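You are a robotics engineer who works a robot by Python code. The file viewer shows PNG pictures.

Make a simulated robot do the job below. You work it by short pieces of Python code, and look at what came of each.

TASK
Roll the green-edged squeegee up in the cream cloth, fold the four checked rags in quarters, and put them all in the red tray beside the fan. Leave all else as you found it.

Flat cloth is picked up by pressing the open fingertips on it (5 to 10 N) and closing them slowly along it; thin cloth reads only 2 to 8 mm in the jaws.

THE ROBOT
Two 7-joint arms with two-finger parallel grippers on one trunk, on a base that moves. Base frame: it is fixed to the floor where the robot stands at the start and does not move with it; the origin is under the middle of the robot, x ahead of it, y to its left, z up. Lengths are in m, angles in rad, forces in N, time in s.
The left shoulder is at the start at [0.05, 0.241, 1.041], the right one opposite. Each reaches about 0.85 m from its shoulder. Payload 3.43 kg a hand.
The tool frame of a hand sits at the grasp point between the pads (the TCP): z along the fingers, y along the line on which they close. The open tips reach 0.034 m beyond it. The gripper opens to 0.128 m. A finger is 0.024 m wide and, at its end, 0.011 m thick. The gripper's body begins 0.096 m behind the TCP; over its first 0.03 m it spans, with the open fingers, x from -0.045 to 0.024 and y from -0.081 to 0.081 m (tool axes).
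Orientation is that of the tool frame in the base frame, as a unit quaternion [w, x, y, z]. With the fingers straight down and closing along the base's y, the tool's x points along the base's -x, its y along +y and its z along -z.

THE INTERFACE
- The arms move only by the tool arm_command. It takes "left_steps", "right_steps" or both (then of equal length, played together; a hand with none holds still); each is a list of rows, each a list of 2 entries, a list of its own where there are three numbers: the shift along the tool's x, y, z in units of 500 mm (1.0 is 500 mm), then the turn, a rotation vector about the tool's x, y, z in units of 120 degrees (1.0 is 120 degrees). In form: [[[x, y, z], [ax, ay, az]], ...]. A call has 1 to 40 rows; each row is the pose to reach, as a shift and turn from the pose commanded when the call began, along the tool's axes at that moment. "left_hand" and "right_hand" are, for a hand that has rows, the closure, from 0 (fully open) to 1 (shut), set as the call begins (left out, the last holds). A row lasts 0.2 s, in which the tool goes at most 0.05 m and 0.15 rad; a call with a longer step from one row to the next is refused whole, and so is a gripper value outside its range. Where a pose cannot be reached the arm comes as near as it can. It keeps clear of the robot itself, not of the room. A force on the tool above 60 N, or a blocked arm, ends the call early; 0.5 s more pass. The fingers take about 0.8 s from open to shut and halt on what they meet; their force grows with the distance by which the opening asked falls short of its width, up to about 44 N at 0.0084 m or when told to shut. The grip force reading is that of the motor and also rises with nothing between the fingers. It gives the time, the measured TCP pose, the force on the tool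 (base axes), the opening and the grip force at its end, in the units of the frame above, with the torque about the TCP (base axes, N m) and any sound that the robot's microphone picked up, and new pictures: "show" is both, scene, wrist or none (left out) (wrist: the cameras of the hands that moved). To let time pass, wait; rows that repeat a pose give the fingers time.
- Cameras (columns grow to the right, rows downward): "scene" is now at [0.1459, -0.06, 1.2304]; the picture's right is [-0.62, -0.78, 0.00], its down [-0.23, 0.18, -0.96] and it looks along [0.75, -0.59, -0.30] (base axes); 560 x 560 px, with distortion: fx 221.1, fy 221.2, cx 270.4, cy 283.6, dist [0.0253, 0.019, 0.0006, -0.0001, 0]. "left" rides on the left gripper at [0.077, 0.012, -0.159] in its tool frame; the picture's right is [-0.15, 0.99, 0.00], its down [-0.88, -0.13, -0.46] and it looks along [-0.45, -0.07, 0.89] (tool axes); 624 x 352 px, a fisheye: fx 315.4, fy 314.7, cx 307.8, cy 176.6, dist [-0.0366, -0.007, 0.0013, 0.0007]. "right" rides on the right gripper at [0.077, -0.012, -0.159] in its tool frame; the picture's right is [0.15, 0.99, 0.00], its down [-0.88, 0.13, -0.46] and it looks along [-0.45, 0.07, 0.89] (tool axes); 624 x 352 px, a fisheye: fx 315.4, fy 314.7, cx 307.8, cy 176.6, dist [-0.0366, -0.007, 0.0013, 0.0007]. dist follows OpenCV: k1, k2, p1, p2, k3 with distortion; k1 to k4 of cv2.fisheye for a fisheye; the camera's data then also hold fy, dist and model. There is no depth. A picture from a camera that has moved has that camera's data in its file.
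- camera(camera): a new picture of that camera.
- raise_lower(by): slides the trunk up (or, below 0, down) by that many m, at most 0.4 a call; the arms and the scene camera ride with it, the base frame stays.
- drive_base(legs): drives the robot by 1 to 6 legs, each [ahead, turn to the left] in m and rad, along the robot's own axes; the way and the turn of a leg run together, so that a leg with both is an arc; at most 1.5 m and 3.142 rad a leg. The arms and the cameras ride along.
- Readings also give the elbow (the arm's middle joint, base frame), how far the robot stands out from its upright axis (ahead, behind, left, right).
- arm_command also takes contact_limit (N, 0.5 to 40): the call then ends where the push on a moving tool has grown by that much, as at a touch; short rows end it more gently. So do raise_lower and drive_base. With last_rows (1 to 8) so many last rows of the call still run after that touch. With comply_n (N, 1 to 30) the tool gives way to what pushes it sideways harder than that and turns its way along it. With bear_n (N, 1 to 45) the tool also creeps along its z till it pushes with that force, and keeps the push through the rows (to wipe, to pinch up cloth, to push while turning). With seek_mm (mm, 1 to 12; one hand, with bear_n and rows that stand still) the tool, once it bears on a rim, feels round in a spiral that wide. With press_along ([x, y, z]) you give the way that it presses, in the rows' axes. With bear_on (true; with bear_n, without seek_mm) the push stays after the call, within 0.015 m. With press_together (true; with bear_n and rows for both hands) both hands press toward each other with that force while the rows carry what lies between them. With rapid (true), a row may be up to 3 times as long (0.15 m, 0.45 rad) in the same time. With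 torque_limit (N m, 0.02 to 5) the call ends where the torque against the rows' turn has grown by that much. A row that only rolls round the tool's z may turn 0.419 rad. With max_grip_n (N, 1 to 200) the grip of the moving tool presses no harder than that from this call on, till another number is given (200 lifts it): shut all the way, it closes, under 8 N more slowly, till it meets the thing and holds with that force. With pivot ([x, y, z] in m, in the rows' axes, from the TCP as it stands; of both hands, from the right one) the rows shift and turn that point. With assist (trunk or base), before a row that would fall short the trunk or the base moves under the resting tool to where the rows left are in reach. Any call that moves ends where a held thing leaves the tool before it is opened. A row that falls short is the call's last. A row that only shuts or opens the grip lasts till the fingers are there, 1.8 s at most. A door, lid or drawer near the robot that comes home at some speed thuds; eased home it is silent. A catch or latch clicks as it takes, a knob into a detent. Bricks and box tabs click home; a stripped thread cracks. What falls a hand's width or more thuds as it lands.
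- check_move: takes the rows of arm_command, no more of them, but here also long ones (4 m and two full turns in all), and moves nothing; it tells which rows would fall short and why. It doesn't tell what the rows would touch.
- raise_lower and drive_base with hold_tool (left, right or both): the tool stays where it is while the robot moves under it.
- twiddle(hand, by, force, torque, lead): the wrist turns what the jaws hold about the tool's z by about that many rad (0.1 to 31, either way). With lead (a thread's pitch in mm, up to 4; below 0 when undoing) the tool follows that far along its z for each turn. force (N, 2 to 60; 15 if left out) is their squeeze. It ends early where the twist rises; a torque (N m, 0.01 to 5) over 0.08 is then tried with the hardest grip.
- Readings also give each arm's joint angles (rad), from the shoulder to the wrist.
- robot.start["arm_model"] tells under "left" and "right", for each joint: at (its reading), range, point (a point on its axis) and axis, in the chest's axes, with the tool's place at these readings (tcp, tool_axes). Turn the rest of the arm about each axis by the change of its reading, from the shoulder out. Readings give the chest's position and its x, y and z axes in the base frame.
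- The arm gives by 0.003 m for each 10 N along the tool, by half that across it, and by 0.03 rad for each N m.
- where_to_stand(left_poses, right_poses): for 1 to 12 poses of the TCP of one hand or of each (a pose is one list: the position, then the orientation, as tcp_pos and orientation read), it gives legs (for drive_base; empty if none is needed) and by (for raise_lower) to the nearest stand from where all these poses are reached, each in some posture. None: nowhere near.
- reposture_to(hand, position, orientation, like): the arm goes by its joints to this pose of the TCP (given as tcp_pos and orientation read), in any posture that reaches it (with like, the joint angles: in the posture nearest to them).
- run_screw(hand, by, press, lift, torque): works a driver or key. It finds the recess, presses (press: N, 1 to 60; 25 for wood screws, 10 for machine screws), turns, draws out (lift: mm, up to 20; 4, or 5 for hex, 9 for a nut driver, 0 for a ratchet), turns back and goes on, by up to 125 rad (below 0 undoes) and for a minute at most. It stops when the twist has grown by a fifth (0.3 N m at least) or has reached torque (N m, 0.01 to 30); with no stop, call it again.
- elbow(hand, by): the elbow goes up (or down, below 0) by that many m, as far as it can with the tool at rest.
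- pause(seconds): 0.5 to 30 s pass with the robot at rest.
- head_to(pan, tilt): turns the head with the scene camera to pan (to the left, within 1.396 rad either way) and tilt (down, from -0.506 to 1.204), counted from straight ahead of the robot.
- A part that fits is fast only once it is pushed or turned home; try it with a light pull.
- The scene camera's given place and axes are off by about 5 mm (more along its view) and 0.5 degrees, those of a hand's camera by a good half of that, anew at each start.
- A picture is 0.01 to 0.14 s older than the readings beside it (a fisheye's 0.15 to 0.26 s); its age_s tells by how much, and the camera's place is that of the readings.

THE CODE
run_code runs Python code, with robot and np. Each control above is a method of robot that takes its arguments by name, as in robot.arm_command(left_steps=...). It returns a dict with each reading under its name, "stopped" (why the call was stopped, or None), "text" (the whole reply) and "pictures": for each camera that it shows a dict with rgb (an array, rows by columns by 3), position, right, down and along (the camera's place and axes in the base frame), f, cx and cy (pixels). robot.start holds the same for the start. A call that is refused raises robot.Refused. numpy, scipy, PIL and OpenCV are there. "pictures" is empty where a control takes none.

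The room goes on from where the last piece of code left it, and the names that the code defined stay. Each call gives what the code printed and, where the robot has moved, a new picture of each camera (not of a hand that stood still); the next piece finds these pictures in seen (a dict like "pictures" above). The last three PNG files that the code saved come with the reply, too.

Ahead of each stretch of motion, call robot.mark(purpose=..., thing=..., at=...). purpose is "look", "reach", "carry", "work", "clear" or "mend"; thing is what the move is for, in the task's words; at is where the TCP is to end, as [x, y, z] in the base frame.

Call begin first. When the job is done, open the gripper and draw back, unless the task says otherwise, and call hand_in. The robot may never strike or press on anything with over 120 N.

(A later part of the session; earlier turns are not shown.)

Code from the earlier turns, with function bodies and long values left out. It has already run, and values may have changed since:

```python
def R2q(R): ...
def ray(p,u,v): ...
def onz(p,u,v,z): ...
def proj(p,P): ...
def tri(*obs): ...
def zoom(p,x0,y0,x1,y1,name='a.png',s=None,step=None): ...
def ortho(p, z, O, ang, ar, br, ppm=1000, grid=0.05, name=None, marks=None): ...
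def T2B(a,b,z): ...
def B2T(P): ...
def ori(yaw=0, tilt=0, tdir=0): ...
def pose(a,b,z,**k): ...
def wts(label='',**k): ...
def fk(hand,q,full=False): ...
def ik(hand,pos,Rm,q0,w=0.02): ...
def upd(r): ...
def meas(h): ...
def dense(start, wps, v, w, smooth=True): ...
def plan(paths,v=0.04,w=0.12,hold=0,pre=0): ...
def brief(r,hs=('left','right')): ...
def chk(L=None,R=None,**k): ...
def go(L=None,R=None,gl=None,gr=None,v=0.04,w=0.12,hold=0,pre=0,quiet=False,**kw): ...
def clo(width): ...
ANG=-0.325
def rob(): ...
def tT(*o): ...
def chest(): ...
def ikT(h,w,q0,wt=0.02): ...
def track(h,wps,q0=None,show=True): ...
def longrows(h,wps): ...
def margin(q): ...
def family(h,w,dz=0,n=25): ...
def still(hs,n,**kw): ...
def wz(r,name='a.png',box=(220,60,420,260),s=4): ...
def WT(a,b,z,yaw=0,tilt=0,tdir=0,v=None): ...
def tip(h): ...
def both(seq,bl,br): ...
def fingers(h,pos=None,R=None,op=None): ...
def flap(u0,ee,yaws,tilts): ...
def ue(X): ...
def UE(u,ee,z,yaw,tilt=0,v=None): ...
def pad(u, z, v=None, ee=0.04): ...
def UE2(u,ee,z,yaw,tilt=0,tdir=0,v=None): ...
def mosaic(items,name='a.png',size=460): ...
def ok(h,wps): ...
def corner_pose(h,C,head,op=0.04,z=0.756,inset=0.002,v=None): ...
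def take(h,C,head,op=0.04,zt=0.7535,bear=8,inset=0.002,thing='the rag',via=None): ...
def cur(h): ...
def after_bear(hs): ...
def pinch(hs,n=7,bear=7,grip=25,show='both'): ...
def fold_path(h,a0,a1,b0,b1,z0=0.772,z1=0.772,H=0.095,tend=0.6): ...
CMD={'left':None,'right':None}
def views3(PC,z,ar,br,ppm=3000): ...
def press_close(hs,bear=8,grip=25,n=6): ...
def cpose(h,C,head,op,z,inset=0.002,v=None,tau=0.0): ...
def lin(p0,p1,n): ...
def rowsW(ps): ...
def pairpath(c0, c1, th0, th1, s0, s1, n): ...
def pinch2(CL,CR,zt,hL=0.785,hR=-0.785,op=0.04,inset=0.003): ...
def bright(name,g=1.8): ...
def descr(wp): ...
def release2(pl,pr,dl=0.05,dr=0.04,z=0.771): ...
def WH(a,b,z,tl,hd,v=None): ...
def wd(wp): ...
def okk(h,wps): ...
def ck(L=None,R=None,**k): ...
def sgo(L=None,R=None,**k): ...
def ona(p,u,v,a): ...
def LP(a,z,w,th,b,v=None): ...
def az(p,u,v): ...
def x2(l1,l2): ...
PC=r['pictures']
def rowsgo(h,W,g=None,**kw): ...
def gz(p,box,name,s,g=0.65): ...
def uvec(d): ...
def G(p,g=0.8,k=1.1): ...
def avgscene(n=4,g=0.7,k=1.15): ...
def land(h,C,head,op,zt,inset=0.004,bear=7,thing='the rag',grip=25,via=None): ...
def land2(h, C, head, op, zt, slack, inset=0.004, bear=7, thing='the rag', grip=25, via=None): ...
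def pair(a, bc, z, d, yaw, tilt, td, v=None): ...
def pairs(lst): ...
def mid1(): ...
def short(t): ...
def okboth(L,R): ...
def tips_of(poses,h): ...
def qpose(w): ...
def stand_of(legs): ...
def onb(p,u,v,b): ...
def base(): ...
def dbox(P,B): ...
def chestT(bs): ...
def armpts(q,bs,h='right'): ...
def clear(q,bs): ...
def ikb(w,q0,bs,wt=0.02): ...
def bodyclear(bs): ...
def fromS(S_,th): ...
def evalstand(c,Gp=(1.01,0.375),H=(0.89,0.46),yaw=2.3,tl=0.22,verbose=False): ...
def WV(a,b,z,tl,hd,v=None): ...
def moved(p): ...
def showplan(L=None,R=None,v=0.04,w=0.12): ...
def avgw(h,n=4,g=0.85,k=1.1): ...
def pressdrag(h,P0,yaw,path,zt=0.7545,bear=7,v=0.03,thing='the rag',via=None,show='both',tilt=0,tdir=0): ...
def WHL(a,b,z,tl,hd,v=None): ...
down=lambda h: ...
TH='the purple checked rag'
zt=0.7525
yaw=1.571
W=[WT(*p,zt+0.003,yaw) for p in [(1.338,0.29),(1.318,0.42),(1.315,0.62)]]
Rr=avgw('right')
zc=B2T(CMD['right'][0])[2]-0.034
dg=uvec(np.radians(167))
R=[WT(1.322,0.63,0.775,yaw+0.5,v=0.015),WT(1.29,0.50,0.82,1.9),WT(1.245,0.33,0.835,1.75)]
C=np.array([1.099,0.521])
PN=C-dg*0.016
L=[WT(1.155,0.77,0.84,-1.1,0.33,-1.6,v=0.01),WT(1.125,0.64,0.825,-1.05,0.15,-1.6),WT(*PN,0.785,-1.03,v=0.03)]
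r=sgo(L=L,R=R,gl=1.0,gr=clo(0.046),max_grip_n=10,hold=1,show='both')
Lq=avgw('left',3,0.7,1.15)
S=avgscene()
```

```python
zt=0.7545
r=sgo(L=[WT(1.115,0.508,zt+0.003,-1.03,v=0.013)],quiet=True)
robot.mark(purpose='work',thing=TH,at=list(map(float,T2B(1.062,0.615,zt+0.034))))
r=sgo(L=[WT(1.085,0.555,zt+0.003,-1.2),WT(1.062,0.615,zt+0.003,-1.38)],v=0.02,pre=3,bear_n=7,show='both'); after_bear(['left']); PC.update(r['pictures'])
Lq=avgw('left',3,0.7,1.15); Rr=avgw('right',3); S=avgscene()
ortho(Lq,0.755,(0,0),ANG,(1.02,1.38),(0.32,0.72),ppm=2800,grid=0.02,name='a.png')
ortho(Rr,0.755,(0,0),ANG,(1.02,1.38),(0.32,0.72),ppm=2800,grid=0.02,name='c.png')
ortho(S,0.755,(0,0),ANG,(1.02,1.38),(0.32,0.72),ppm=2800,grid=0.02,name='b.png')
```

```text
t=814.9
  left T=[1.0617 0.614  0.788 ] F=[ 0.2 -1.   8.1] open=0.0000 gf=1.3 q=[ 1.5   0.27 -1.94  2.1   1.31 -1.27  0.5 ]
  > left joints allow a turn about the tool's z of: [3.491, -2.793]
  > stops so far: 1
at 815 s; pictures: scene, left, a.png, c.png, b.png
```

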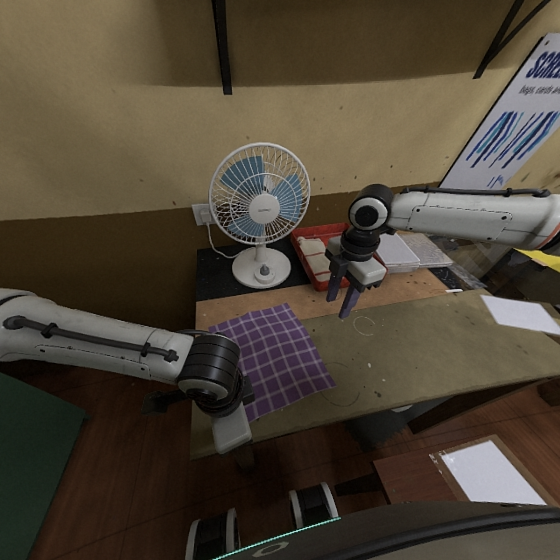

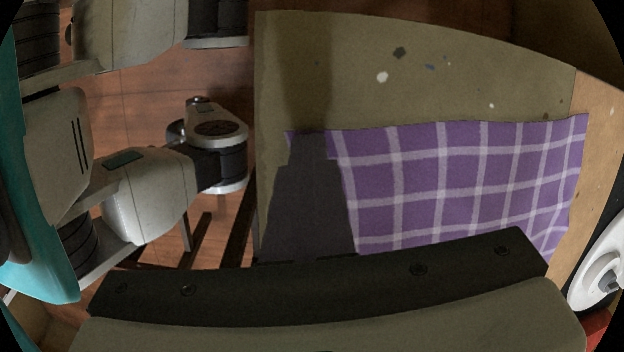

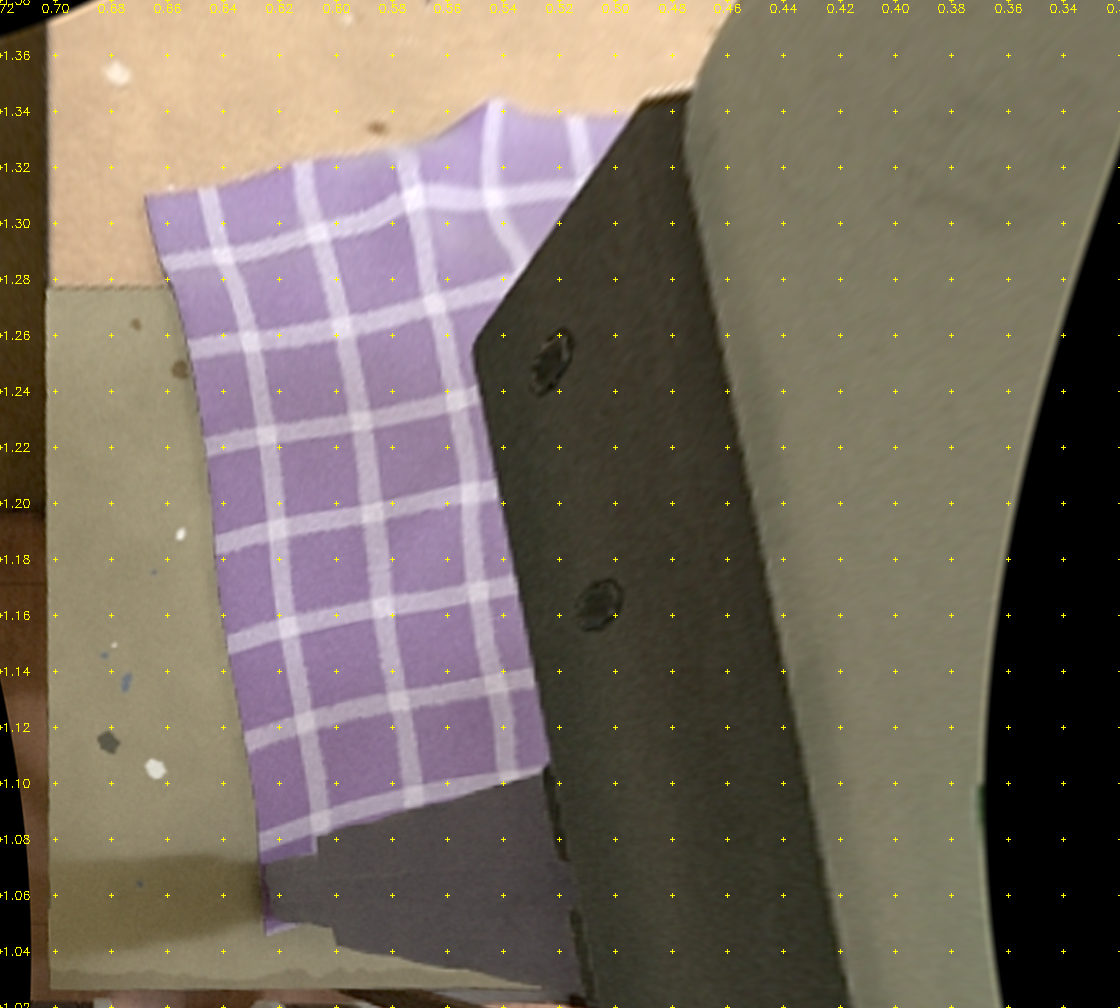

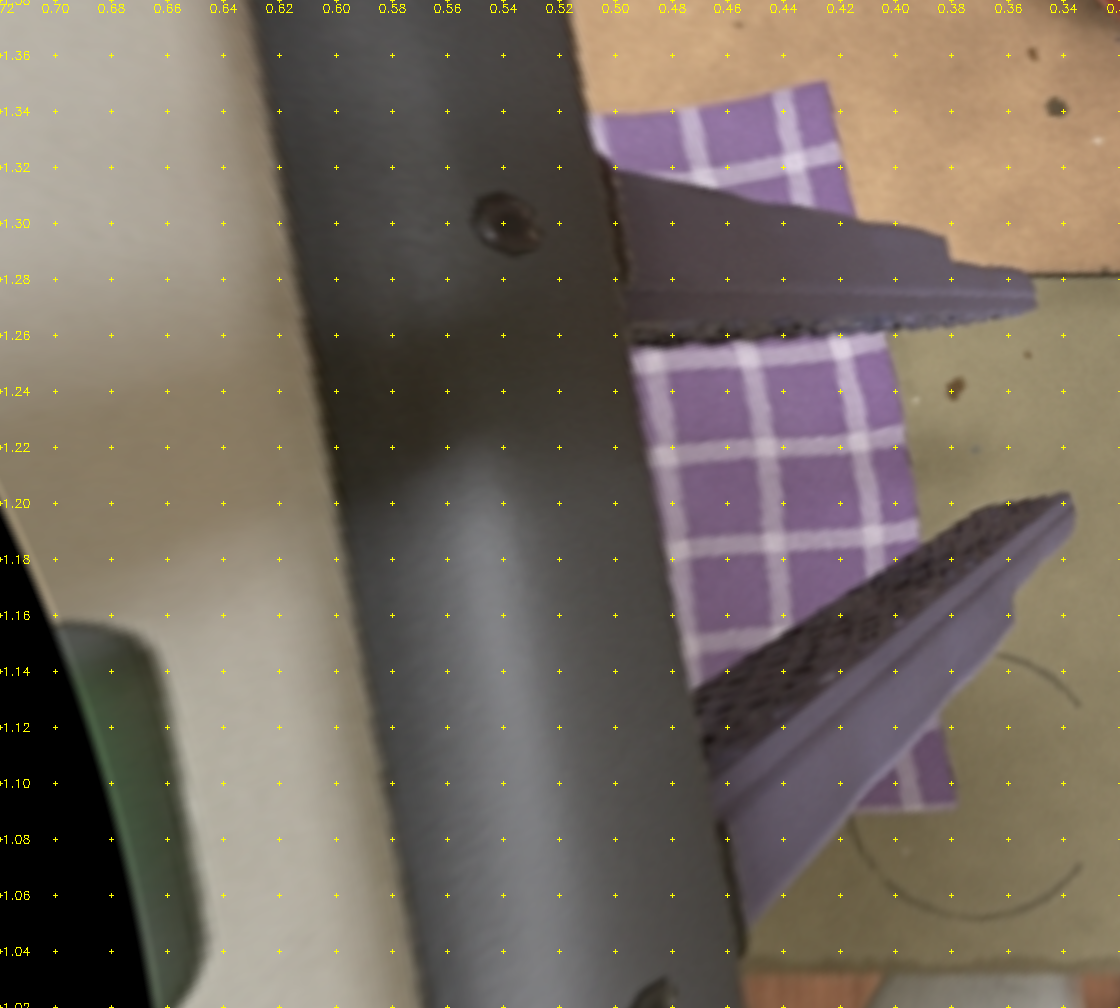

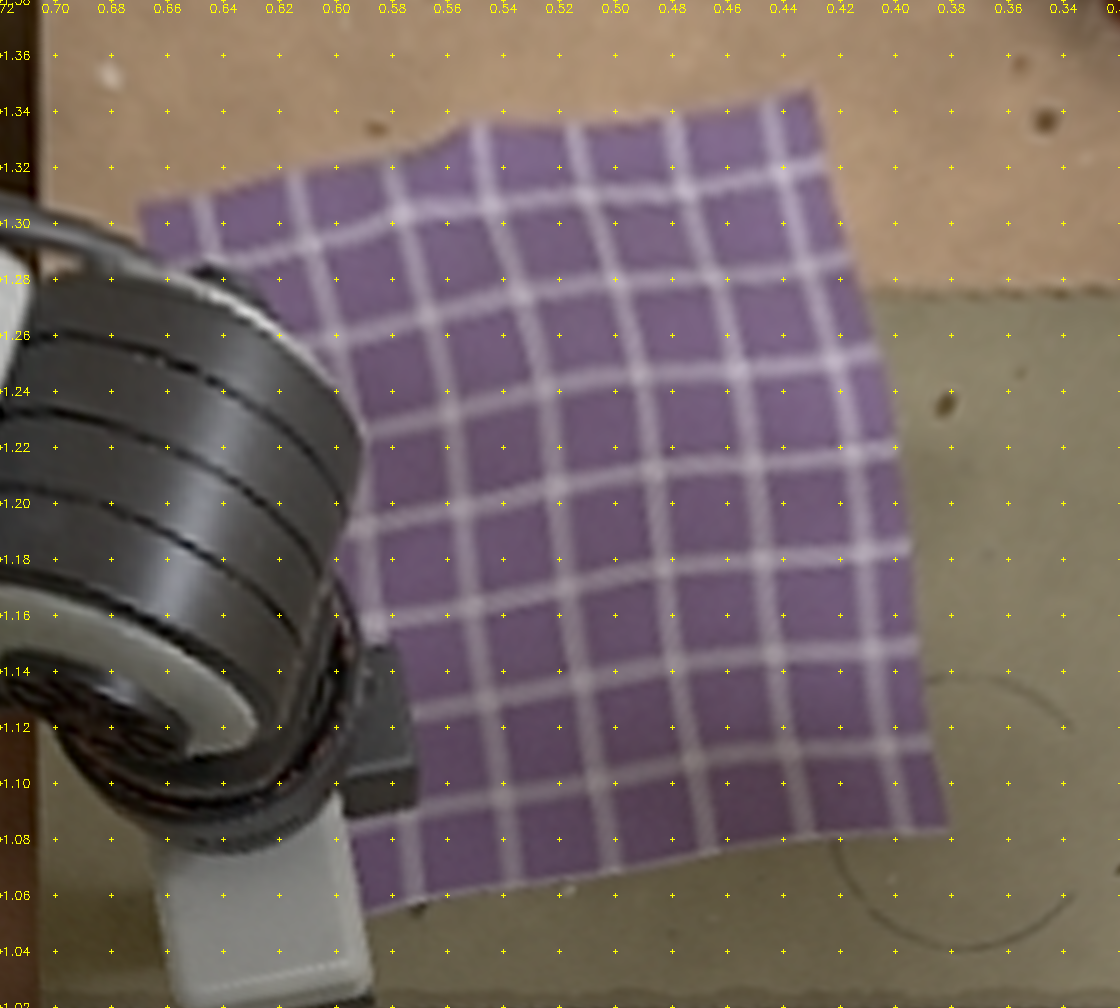

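```python
PL=np.array([1.1895,0.600]); PR=np.array([1.2175,0.438]); yR=1.571+0.13; yL=-1.571+0.16
robot.mark(purpose='reach',thing=TH,at=list(map(float,T2B(*PL,0.81))))
L=[WT(1.062,0.614,0.775,-1.38,v=0.012),WT(1.12,0.608,0.795,-1.39),WT(*PL,0.778,yL,v=0.025)]
R=[WT(1.228,0.40,0.81,1.72),WT(*PR,0.778,yR,v=0.025)]
print(ck(L,R))
r=sgo(L=L,R=R,gl=clo(0.046),gr=clo(0.046),hold=1,max_grip_n=200,show='both'); PC.update(r['pictures'])
Lq=avgw('left',3,0.7,1.15); Rr=avgw('right',3)
ortho(Lq,0.755,(0,0),ANG,(1.03,1.36),(0.50,0.70),ppm=3200,grid=0.02,name='a.png',marks=[PL])
ortho(Rr,0.755,(0,0),ANG,(1.05,1.38),(0.34,0.54),ppm=3200,grid=0.02,name='b.png',marks=[PR])
print(tip('left'),tip('right'),[np.round(B2T(meas(h)[1].apply([0,0,1])),4) for h in ('left','right')])
print([k for k in r.keys()]); print(r['text'][:1500])
```

```text
every row is in reach
t=817.1
  left T=[1.1898 0.6016 0.8121] F=[0.5 0.4 0. ] open=0.0464 gf=0.0 q=[ 1.53  0.25 -1.84  1.68  1.51 -1.3   0.04]
  right T=[1.218  0.438  0.8111] F=[-0.4 -1.5 -0.5] open=0.0455 gf=0.1 q=[ 1.42  0.63 -1.69  1.78  1.41 -1.39 -0.55]
  > left joints allow a turn about the tool's z of: [2.967, -2.967]
  > right joints allow a turn about the tool's z of: [3.491, -2.443]
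  > stops so far: 1
[1.1896 0.6018 0.7781] [1.2178 0.438  0.7771] [array([-0.0041,  0.0048, -1.    ]), array([-0.0061,  0.0015, -1.    ])]
['stopped', 'text', 'time', 'left_tcp_pos', 'left_orientation', 'left_wrist_force', 'left_moment', 'left_opening', 'left_grip_force', 'left_joint angles', 'left_elbow', 'right_tcp_pos', 'right_orientation', 'right_wrist_force', 'right_moment', 'right_opening', 'right_grip_force', 'right_joint angles', 'right_elbow', "left joints allow a turn about the tool's z of", "right joints allow a turn about the tool's z of", 'trunk travel left (down, up)', 'robot x, y, heading', 'stands out', 'chest position', 'chest axes', 'head pan, tilt', 'stops so far', 'pictures']
time: 817.1
left_tcp_pos: [1.3196, 0.1902, 0.8121]
left_orientation: [-0.003, 0.762, 0.647, 0.001]
left_wrist_force: [0.5, 0.4, 0.0]
left_moment: [-0.1, 0.06, -0.02]
left_opening: 0.0464
left_grip_force: 0.0
left_joint angles: [1.534, 0.253, -1.841, 1.676, 1.508, -1.302, 0.037]
left_elbow: [1.358, 0.476, 1.13]
right_tcp_pos: [1.2941, 0.0261, 0.8111]
right_orientation: [-0.001, -0.636, 0.772, 0.003]
right_wrist_force: [-0.4, -1.5, -0.5]
right_moment: [0.29, -0.06, 0.01]
right_opening: 0.0455
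right_grip_force: 0.1
right_joint angles: [1.415, 0.634, -1.689, 1.775, 1.408, -1.393, -0.548]
right_elbow: [1.082, -0.179, 1.104]
left joints allow a turn about the tool's z of: [2.967, -2.967]
right joints allow a turn about the tool's z of: [3.491, -2.443]
trunk travel left (down, up): [-0.317, 0.084]
robot x, y, heading: [0.9242, 0.3091, -0.333]
stands out: [0.51, 0.28, 0.36, 0.47]
chest position: [0.9247, 0.3081, 1.147]
chest axes: [[0.9451, -0.3269, 0.0001], [0.3269, 0.9451, 0.0], [-0.0001, 0.0, 1.0]]
head pan, tilt: [-0.201, 0.801]
stops so far: 1
at 817 s; pictures: scene, right, left, a.png, b.png
```

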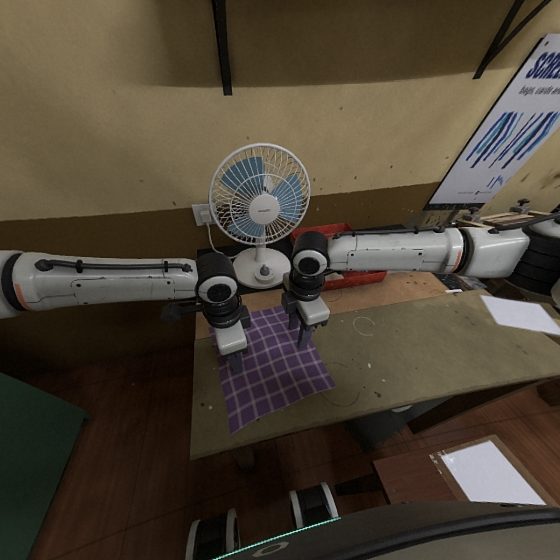

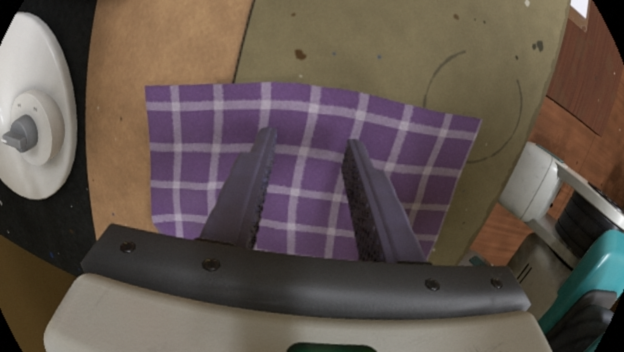

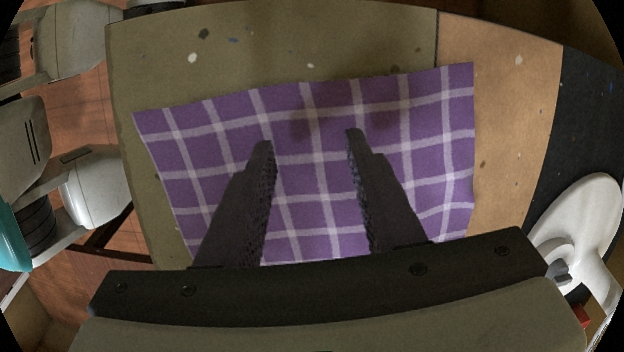

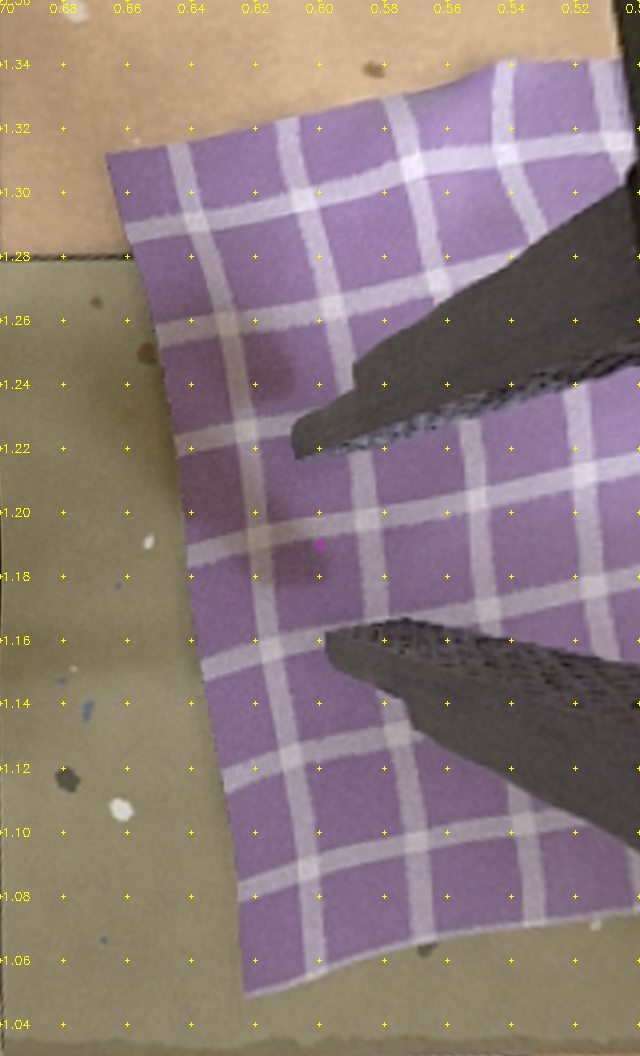

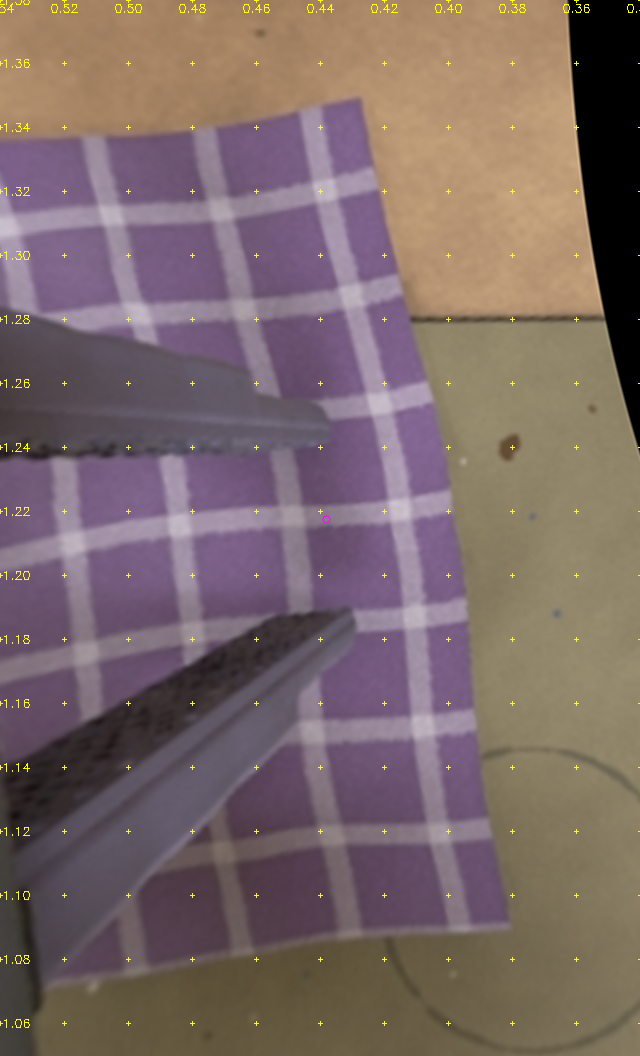

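```python
PL=np.array([1.1915,0.600]); PR=np.array([1.2165,0.438]); zt=0.7545
r=sgo(L=[WT(*PL,zt+0.003,yL,v=0.011)],R=[WT(*PR,zt+0.0035,yR,v=0.011)],quiet=True)
print(tip('left'),tip('right'),r['left_moment'],r['right_moment'])
robot.mark(purpose='work',thing=TH,at=list(map(float,T2B(*PL,zt+0.034))))
hs=['left','right']
r=still(hs,4,bear_n=9); print(r['left_moment'],r['right_moment'],[np.round(B2T(meas(h)[1].apply([0,0,1])),4) for h in hs])
r=still(hs,3,bear_n=9,max_grip_n=25,left_hand=clo(0.022),right_hand=clo(0.022),show='wrist'); after_bear(hs); PC.update(r['pictures'])
print(tip('left'),tip('right'),r['left_moment'],r['right_moment'])
Lq=avgw('left',3,0.7,1.15); Rr=avgw('right',3)
ortho(Lq,0.755,(0,0),ANG,(1.03,1.36),(0.50,0.70),ppm=3200,grid=0.02,name='a.png',marks=[PL])
ortho(Rr,0.755,(0,0),ANG,(1.05,1.38),(0.34,0.54),ppm=3200,grid=0.02,name='b.png',marks=[PR])
```

```text
[1.191  0.6019 0.7575] [1.2161 0.4385 0.7573] [-0.31, 0.12, -0.05] [-0.15, 0.03, 0.15]
t=819.0
  left T=[1.1913 0.602  0.7878] F=[-0.2  3.  10.3] open=0.0464 gf=0.1 q=[ 1.48  0.24 -1.86  1.64  1.46 -1.27  0.03]
  right T=[1.2164 0.4387 0.7873] F=[-3.4  0.6 11.9] open=0.0453 gf=0.0 q=[ 1.37  0.62 -1.71  1.75  1.36 -1.35 -0.55]
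  > left joints allow a turn about the tool's z of: [2.967, -2.967]
  > right joints allow a turn about the tool's z of: [3.665, -2.443]
  > stops so far: 1
[-0.14, 0.01, -0.03] [-0.55, -0.25, -0.01] [array([-0.0007,  0.0027, -1.    ]), array([-0.0011, -0.0017, -1.    ])]
t=821.0
  left T=[1.1914 0.6009 0.7878] F=[0.  1.4 9.1] open=0.0209 gf=1.3 q=[ 1.48  0.24 -1.86  1.64  1.46 -1.27  0.03]
  right T=[1.2171 0.4392 0.7874] F=[ 0.9 -0.1  8.9] open=0.0220 gf=0.3 q=[ 1.37  0.62 -1.71  1.75  1.36 -1.35 -0.55]
  > left joints allow a turn about the tool's z of: [2.967, -2.967]
  > right joints allow a turn about the tool's z of: [3.665, -2.443]
  > stops so far: 1
[1.1915 0.601  0.7538] [1.2172 0.4392 0.7534] [-0.17, 0.23, -0.04] [-0.25, 0.24, -0.05]
at 821 s; pictures: scene, right, left, a.png, b.png
```

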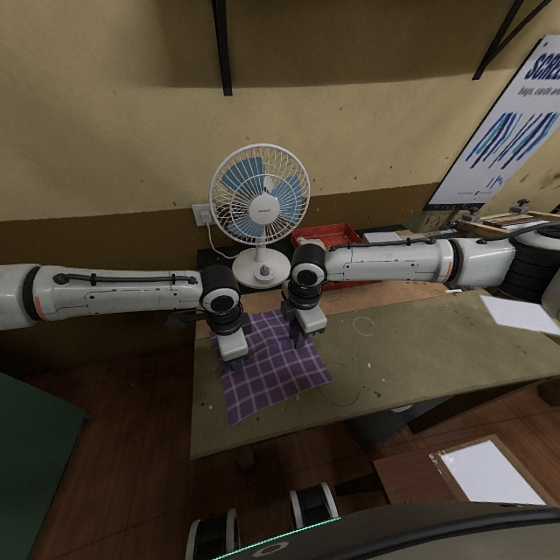

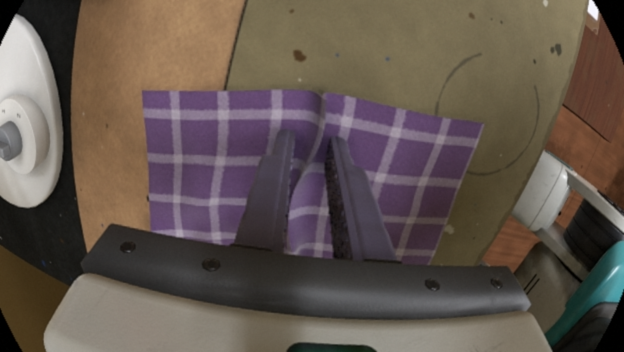

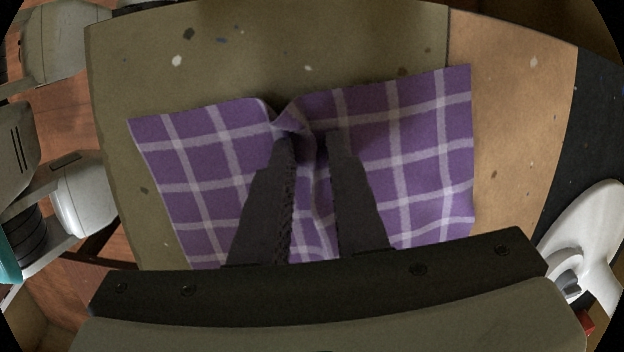

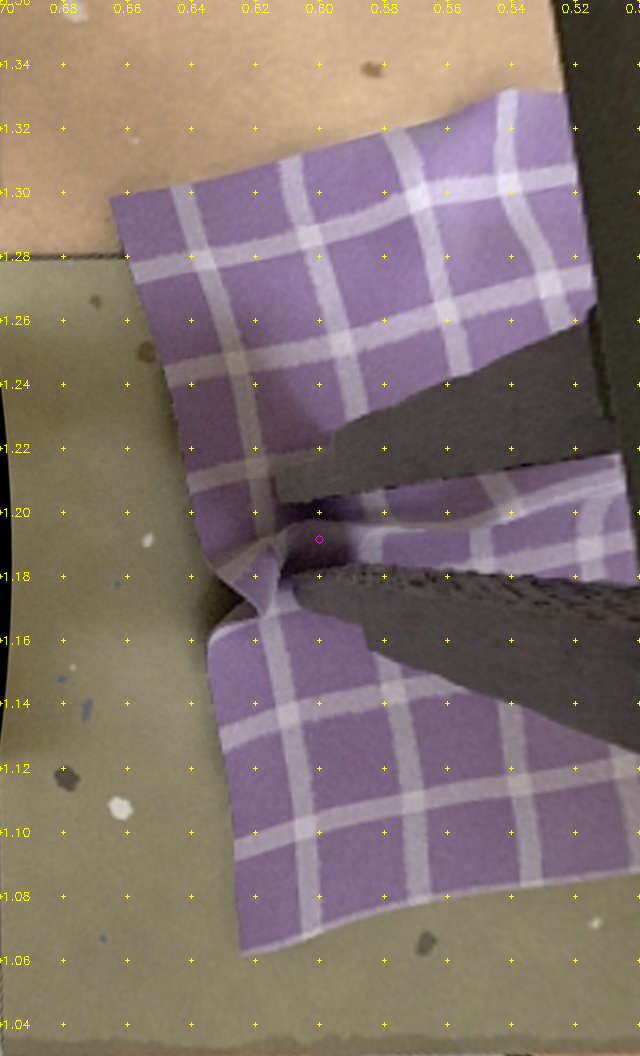

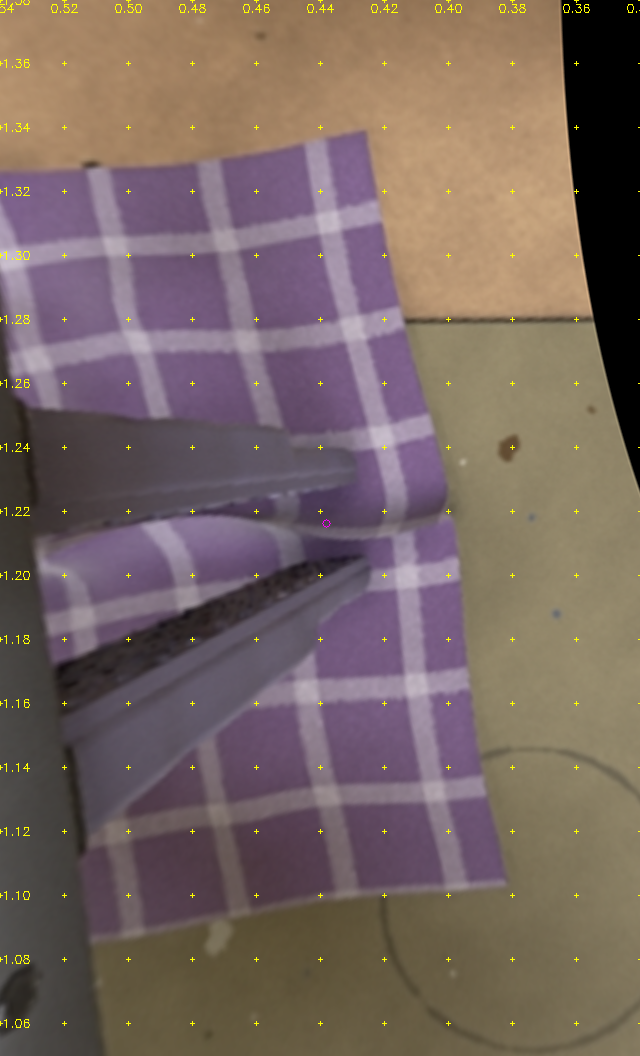

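```python
r=still(hs,4,bear_n=9,max_grip_n=25,left_hand=1.0,right_hand=1.0,show='wrist'); after_bear(hs); PC.update(r['pictures'])
print(tip('left'),tip('right'))
Lq=avgw('left',3,0.7,1.15); Rr=avgw('right',3)
ortho(Lq,0.755,(0,0),ANG,(1.03,1.36),(0.50,0.70),ppm=3200,grid=0.02,name='a.png',marks=[PL])
ortho(Rr,0.755,(0,0),ANG,(1.05,1.38),(0.34,0.54),ppm=3200,grid=0.02,name='b.png',marks=[PR])
```

```text
t=823.0
  left T=[1.1916 0.6009 0.7879] F=[-0.4  1.1  8.5] open=0.0022 gf=27.4 q=[ 1.48  0.24 -1.86  1.64  1.46 -1.27  0.02]
  right T=[1.2173 0.4395 0.7874] F=[-0.5 -1.1 10.2] open=0.0022 gf=26.9 q=[ 1.37  0.62 -1.7   1.75  1.36 -1.36 -0.54]
  > left joints allow a turn about the tool's z of: [2.967, -2.967]
  > right joints allow a turn about the tool's z of: [3.665, -2.443]
  > stops so far: 1
[1.1917 0.6009 0.7539] [1.2173 0.4394 0.7534]
at 823 s; pictures: scene, right, left, a.png, b.png
```

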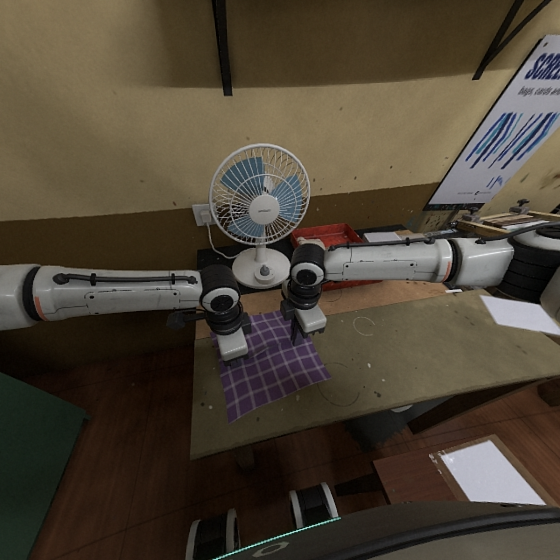

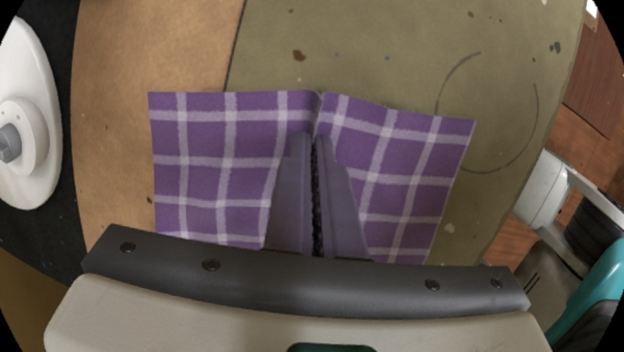

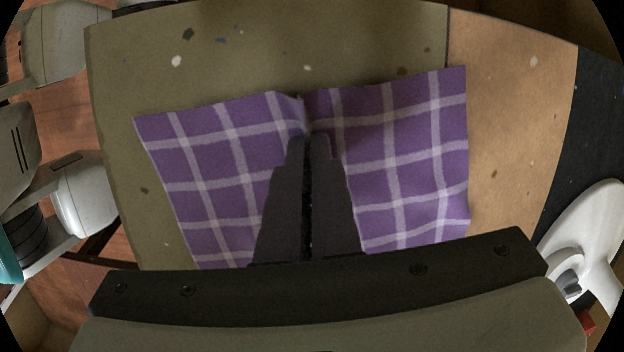

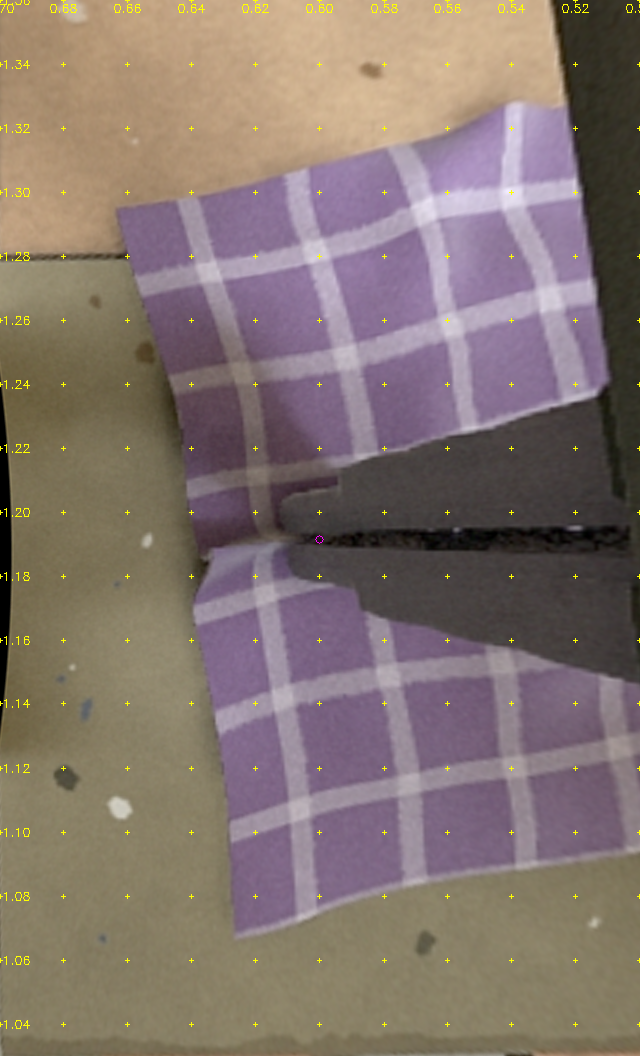

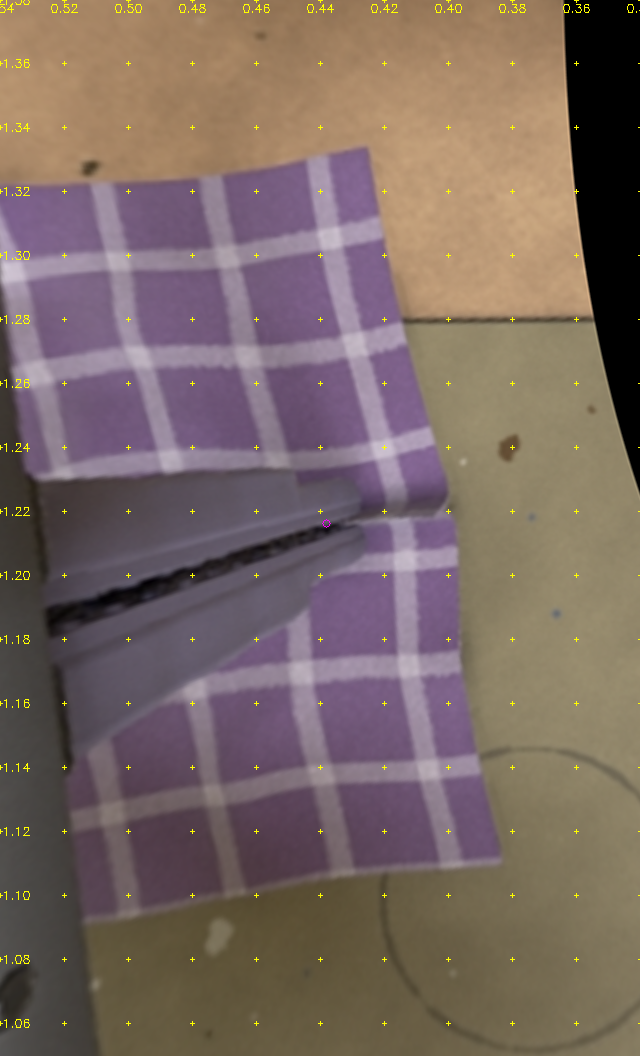

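```python
D=0.163
L0=[WT(1.19,0.6005,0.775,yL,v=0.015)]; R0=[WT(1.215,0.44,0.775,yR,v=0.015)]
L1,R1=pairs([(1.17,0.515,0.83,D,1.571,0.03,3.14,0.025),(1.085,0.505,0.88,D,1.571,0.2,3.05,0.03),(0.997,0.50,0.885,D,1.571,0.4,3.0,0.025)])
robot.mark(purpose='work',thing=TH,at=list(map(float,T2B(1.0,0.42,0.915))))
r=sgo(L=L0+L1,R=R0+R1,quiet=True); print(r['left_opening'],r['right_opening'])
assert min(r['left_opening'],r['right_opening'])>0.0015
L,R=pairs([(0.992,0.50,0.84,D,1.571,0.42,3.0,0.025),(0.995,0.50,0.80,D,1.571,0.46,3.0,0.02),(1.028,0.50,0.778,D,1.571,0.5,3.03,0.015),(1.06,0.50,0.773,D,1.571,0.5,3.08,0.017),(1.12,0.50,0.769,D,1.571,0.55,3.12,0.02),(1.19,0.50,0.767,D,1.571,0.58,3.14,0.02)])
robot.mark(purpose='work',thing=TH,at=list(map(float,T2B(1.2,0.42,0.795))))
r=sgo(L=L,R=R,hold=1,show='both'); PC.update(r['pictures'])
S=avgscene(3); Lq=avgw('left',3,0.7,1.15); Rr=avgw('right',3)
ortho(S,0.757,(0,0),ANG,(1.0,1.30),(0.32,0.68),ppm=3000,grid=0.02,name='a.png')
wz({'left':Lq,'right':Rr},'b.png',box=(150,10,470,260),s=3)
```

```text
0.0022 0.0022
t=830.5
  left T=[1.2082 0.5825 0.7937] F=[-0.3 -0.6 -1.4] open=0.0022 gf=26.3 q=[ 1.34 -0.08 -1.73  0.72  1.93 -1.71 -0.76]
  right T=[1.2082 0.4176 0.7932] F=[-1.1  0.1 -0.9] open=0.0022 gf=27.4 q=[ 1.32  0.4  -1.66  1.11  1.83 -1.75 -0.87]
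  > left joints allow a turn about the tool's z of: [2.269, -3.84]
  > right joints allow a turn about the tool's z of: [4.014, -2.094]
  > stops so far: 1
at 830 s; pictures: scene, right, left, a.png, b.png
```

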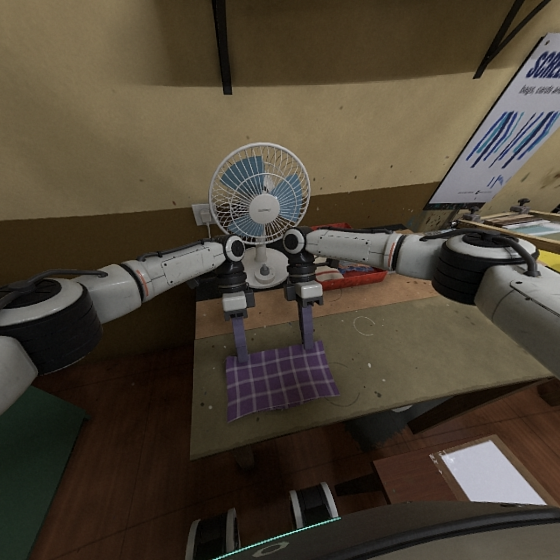

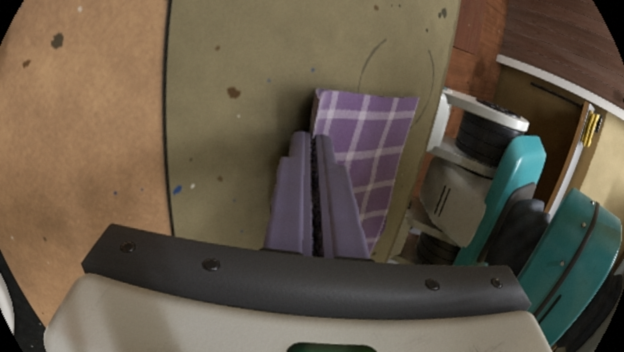

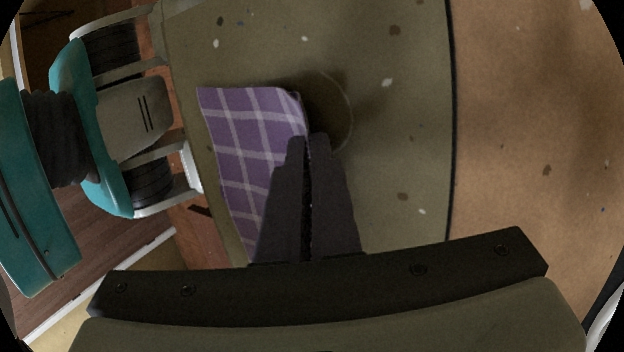

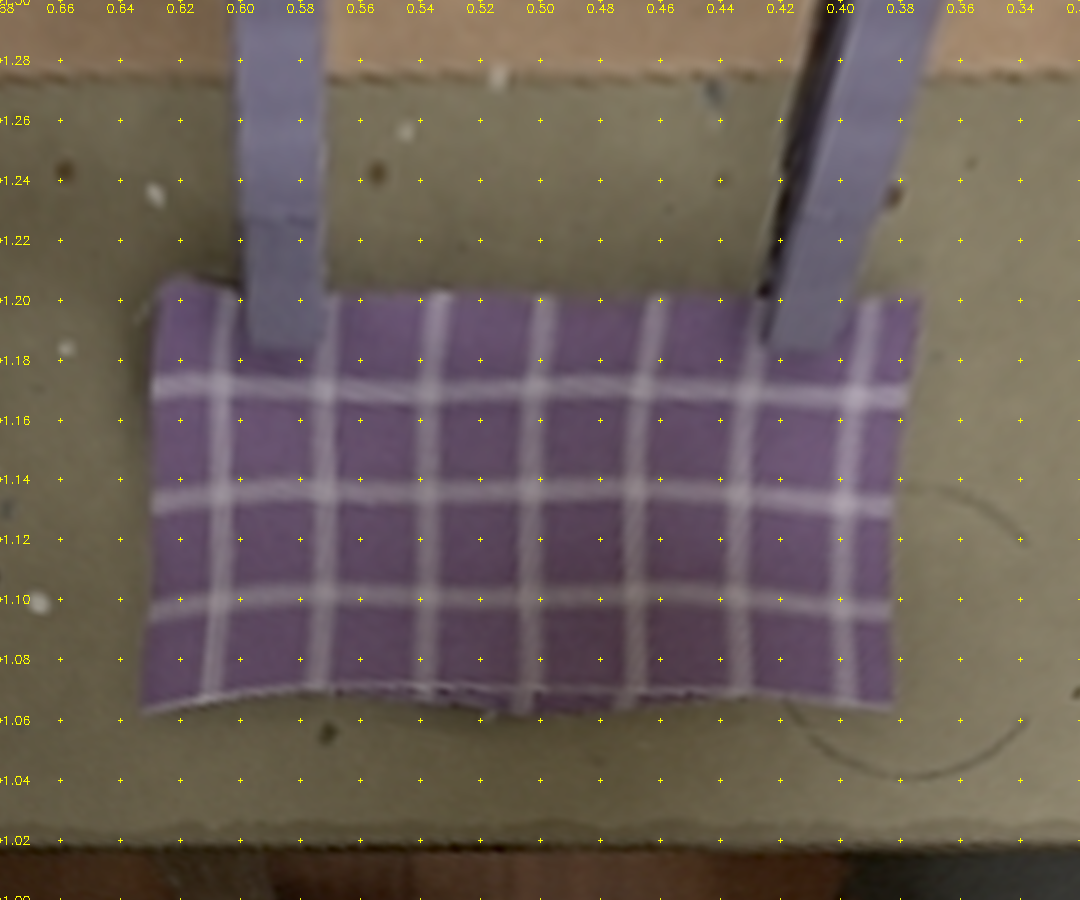

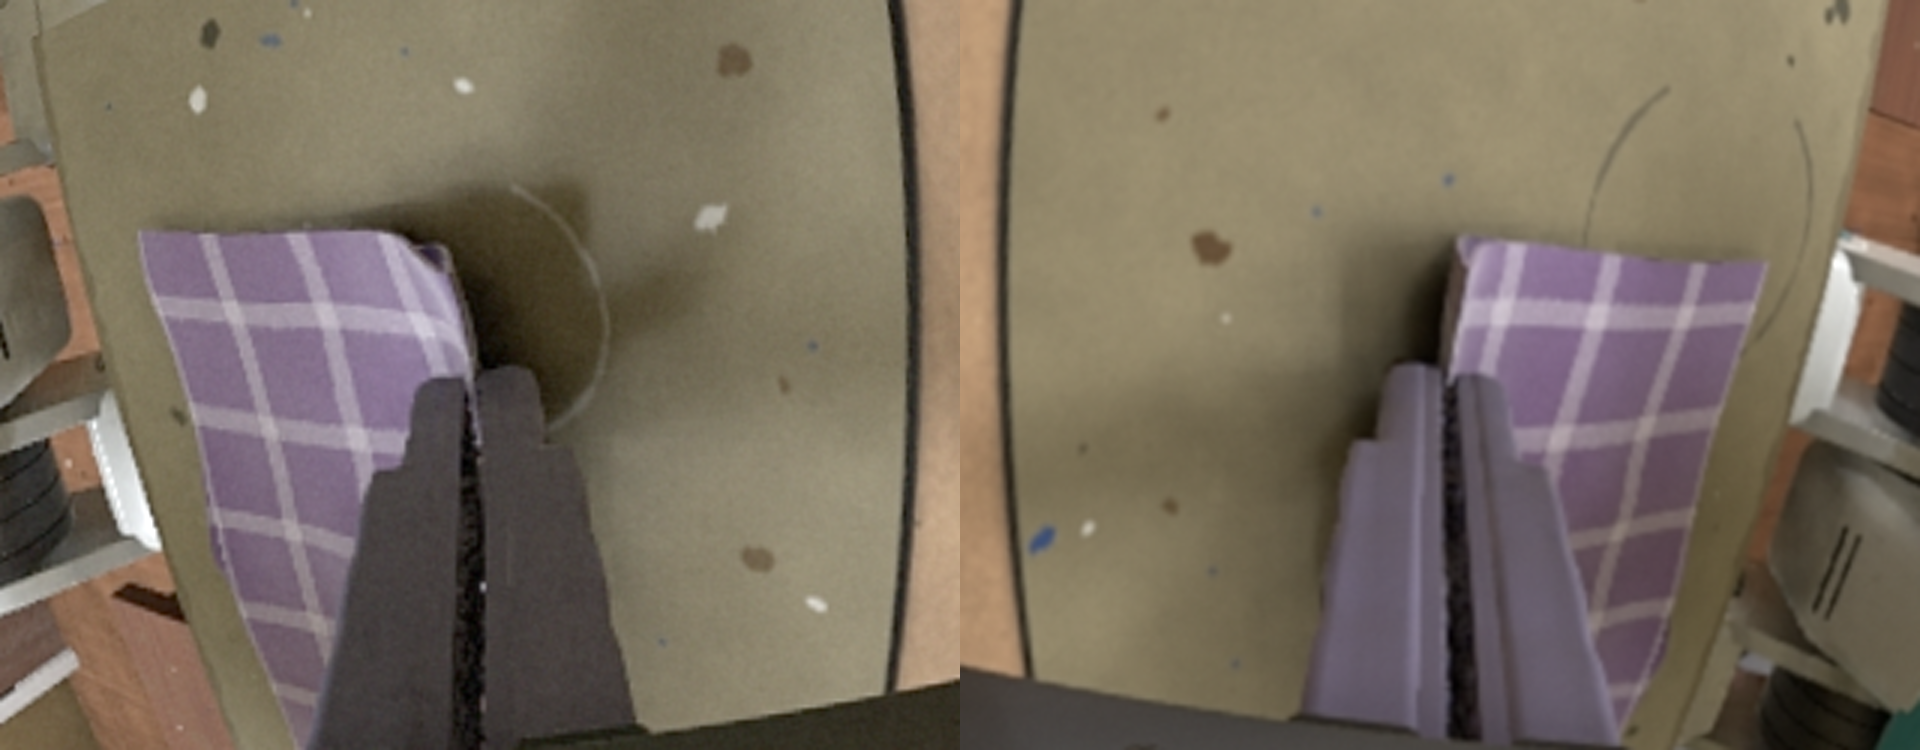

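```python
robot.mark(purpose='clear',thing=TH,at=list(map(float,T2B(1.22,0.42,0.83))))
L,R=pairs([(1.198,0.50,0.7685,D,1.571,0.58,3.14,0.008),(1.215,0.50,0.775,D,1.571,0.5,3.14,0.012),(1.225,0.50,0.80,D,1.571,0.3,3.14,0.025)])
r=sgo(L=L,R=R,gl=clo(0.014),gr=clo(0.014),pre=3,max_grip_n=200,quiet=True)
P=np.array([1.14,0.504]); yw=0.0
robot.mark(purpose='reach',thing=TH,at=list(map(float,T2B(*P,0.82))))
L=[WT(1.19,0.69,0.825,-1.5,0.3,-1.9),WT(1.15,0.75,0.83,-1.45,0.45,-1.6)]
R=[WT(1.19,0.455,0.805,0.8,0.1,3.14),WT(*P,0.79,yw,0,0)]
print(ck(L,R,w=0.14))
r=sgo(L=L,R=R,gr=clo(0.046),gl=clo(0.044),w=0.14,hold=1,show='both'); PC.update(r['pictures'])
Rr=avgw('right',3); S=avgscene(3)
ortho(Rr,0.757,(0,0),ANG,(1.03,1.27),(0.34,0.68),ppm=3600,grid=0.02,name='a.png',marks=[P])
ortho(S,0.757,(0,0),ANG,(1.03,1.27),(0.34,0.68),ppm=3600,grid=0.02,name='b.png')
print(tip('right'))
```

```text
every row is in reach
t=836.2
  left T=[1.1498 0.7644 0.8602] F=[ 0.4 -0.3  0.9] open=0.0442 gf=0.1 q=[ 1.46  1.15 -1.7   2.12  1.7  -1.05 -0.55]
  right T=[1.1396 0.5024 0.8217] F=[ 0.1 -0.1  0.2] open=0.0462 gf=0.0 q=[ 1.43  0.52 -1.72  2.    1.37 -1.43  1.5 ]
  > left joints allow a turn about the tool's z of: [2.443, -3.491]
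  > right joints allow a turn about the tool's z of: [1.571, -4.538]
  > stops so far: 1
[1.1395 0.5024 0.7877]
at 836 s; pictures: scene, right, left, a.png, b.png
```

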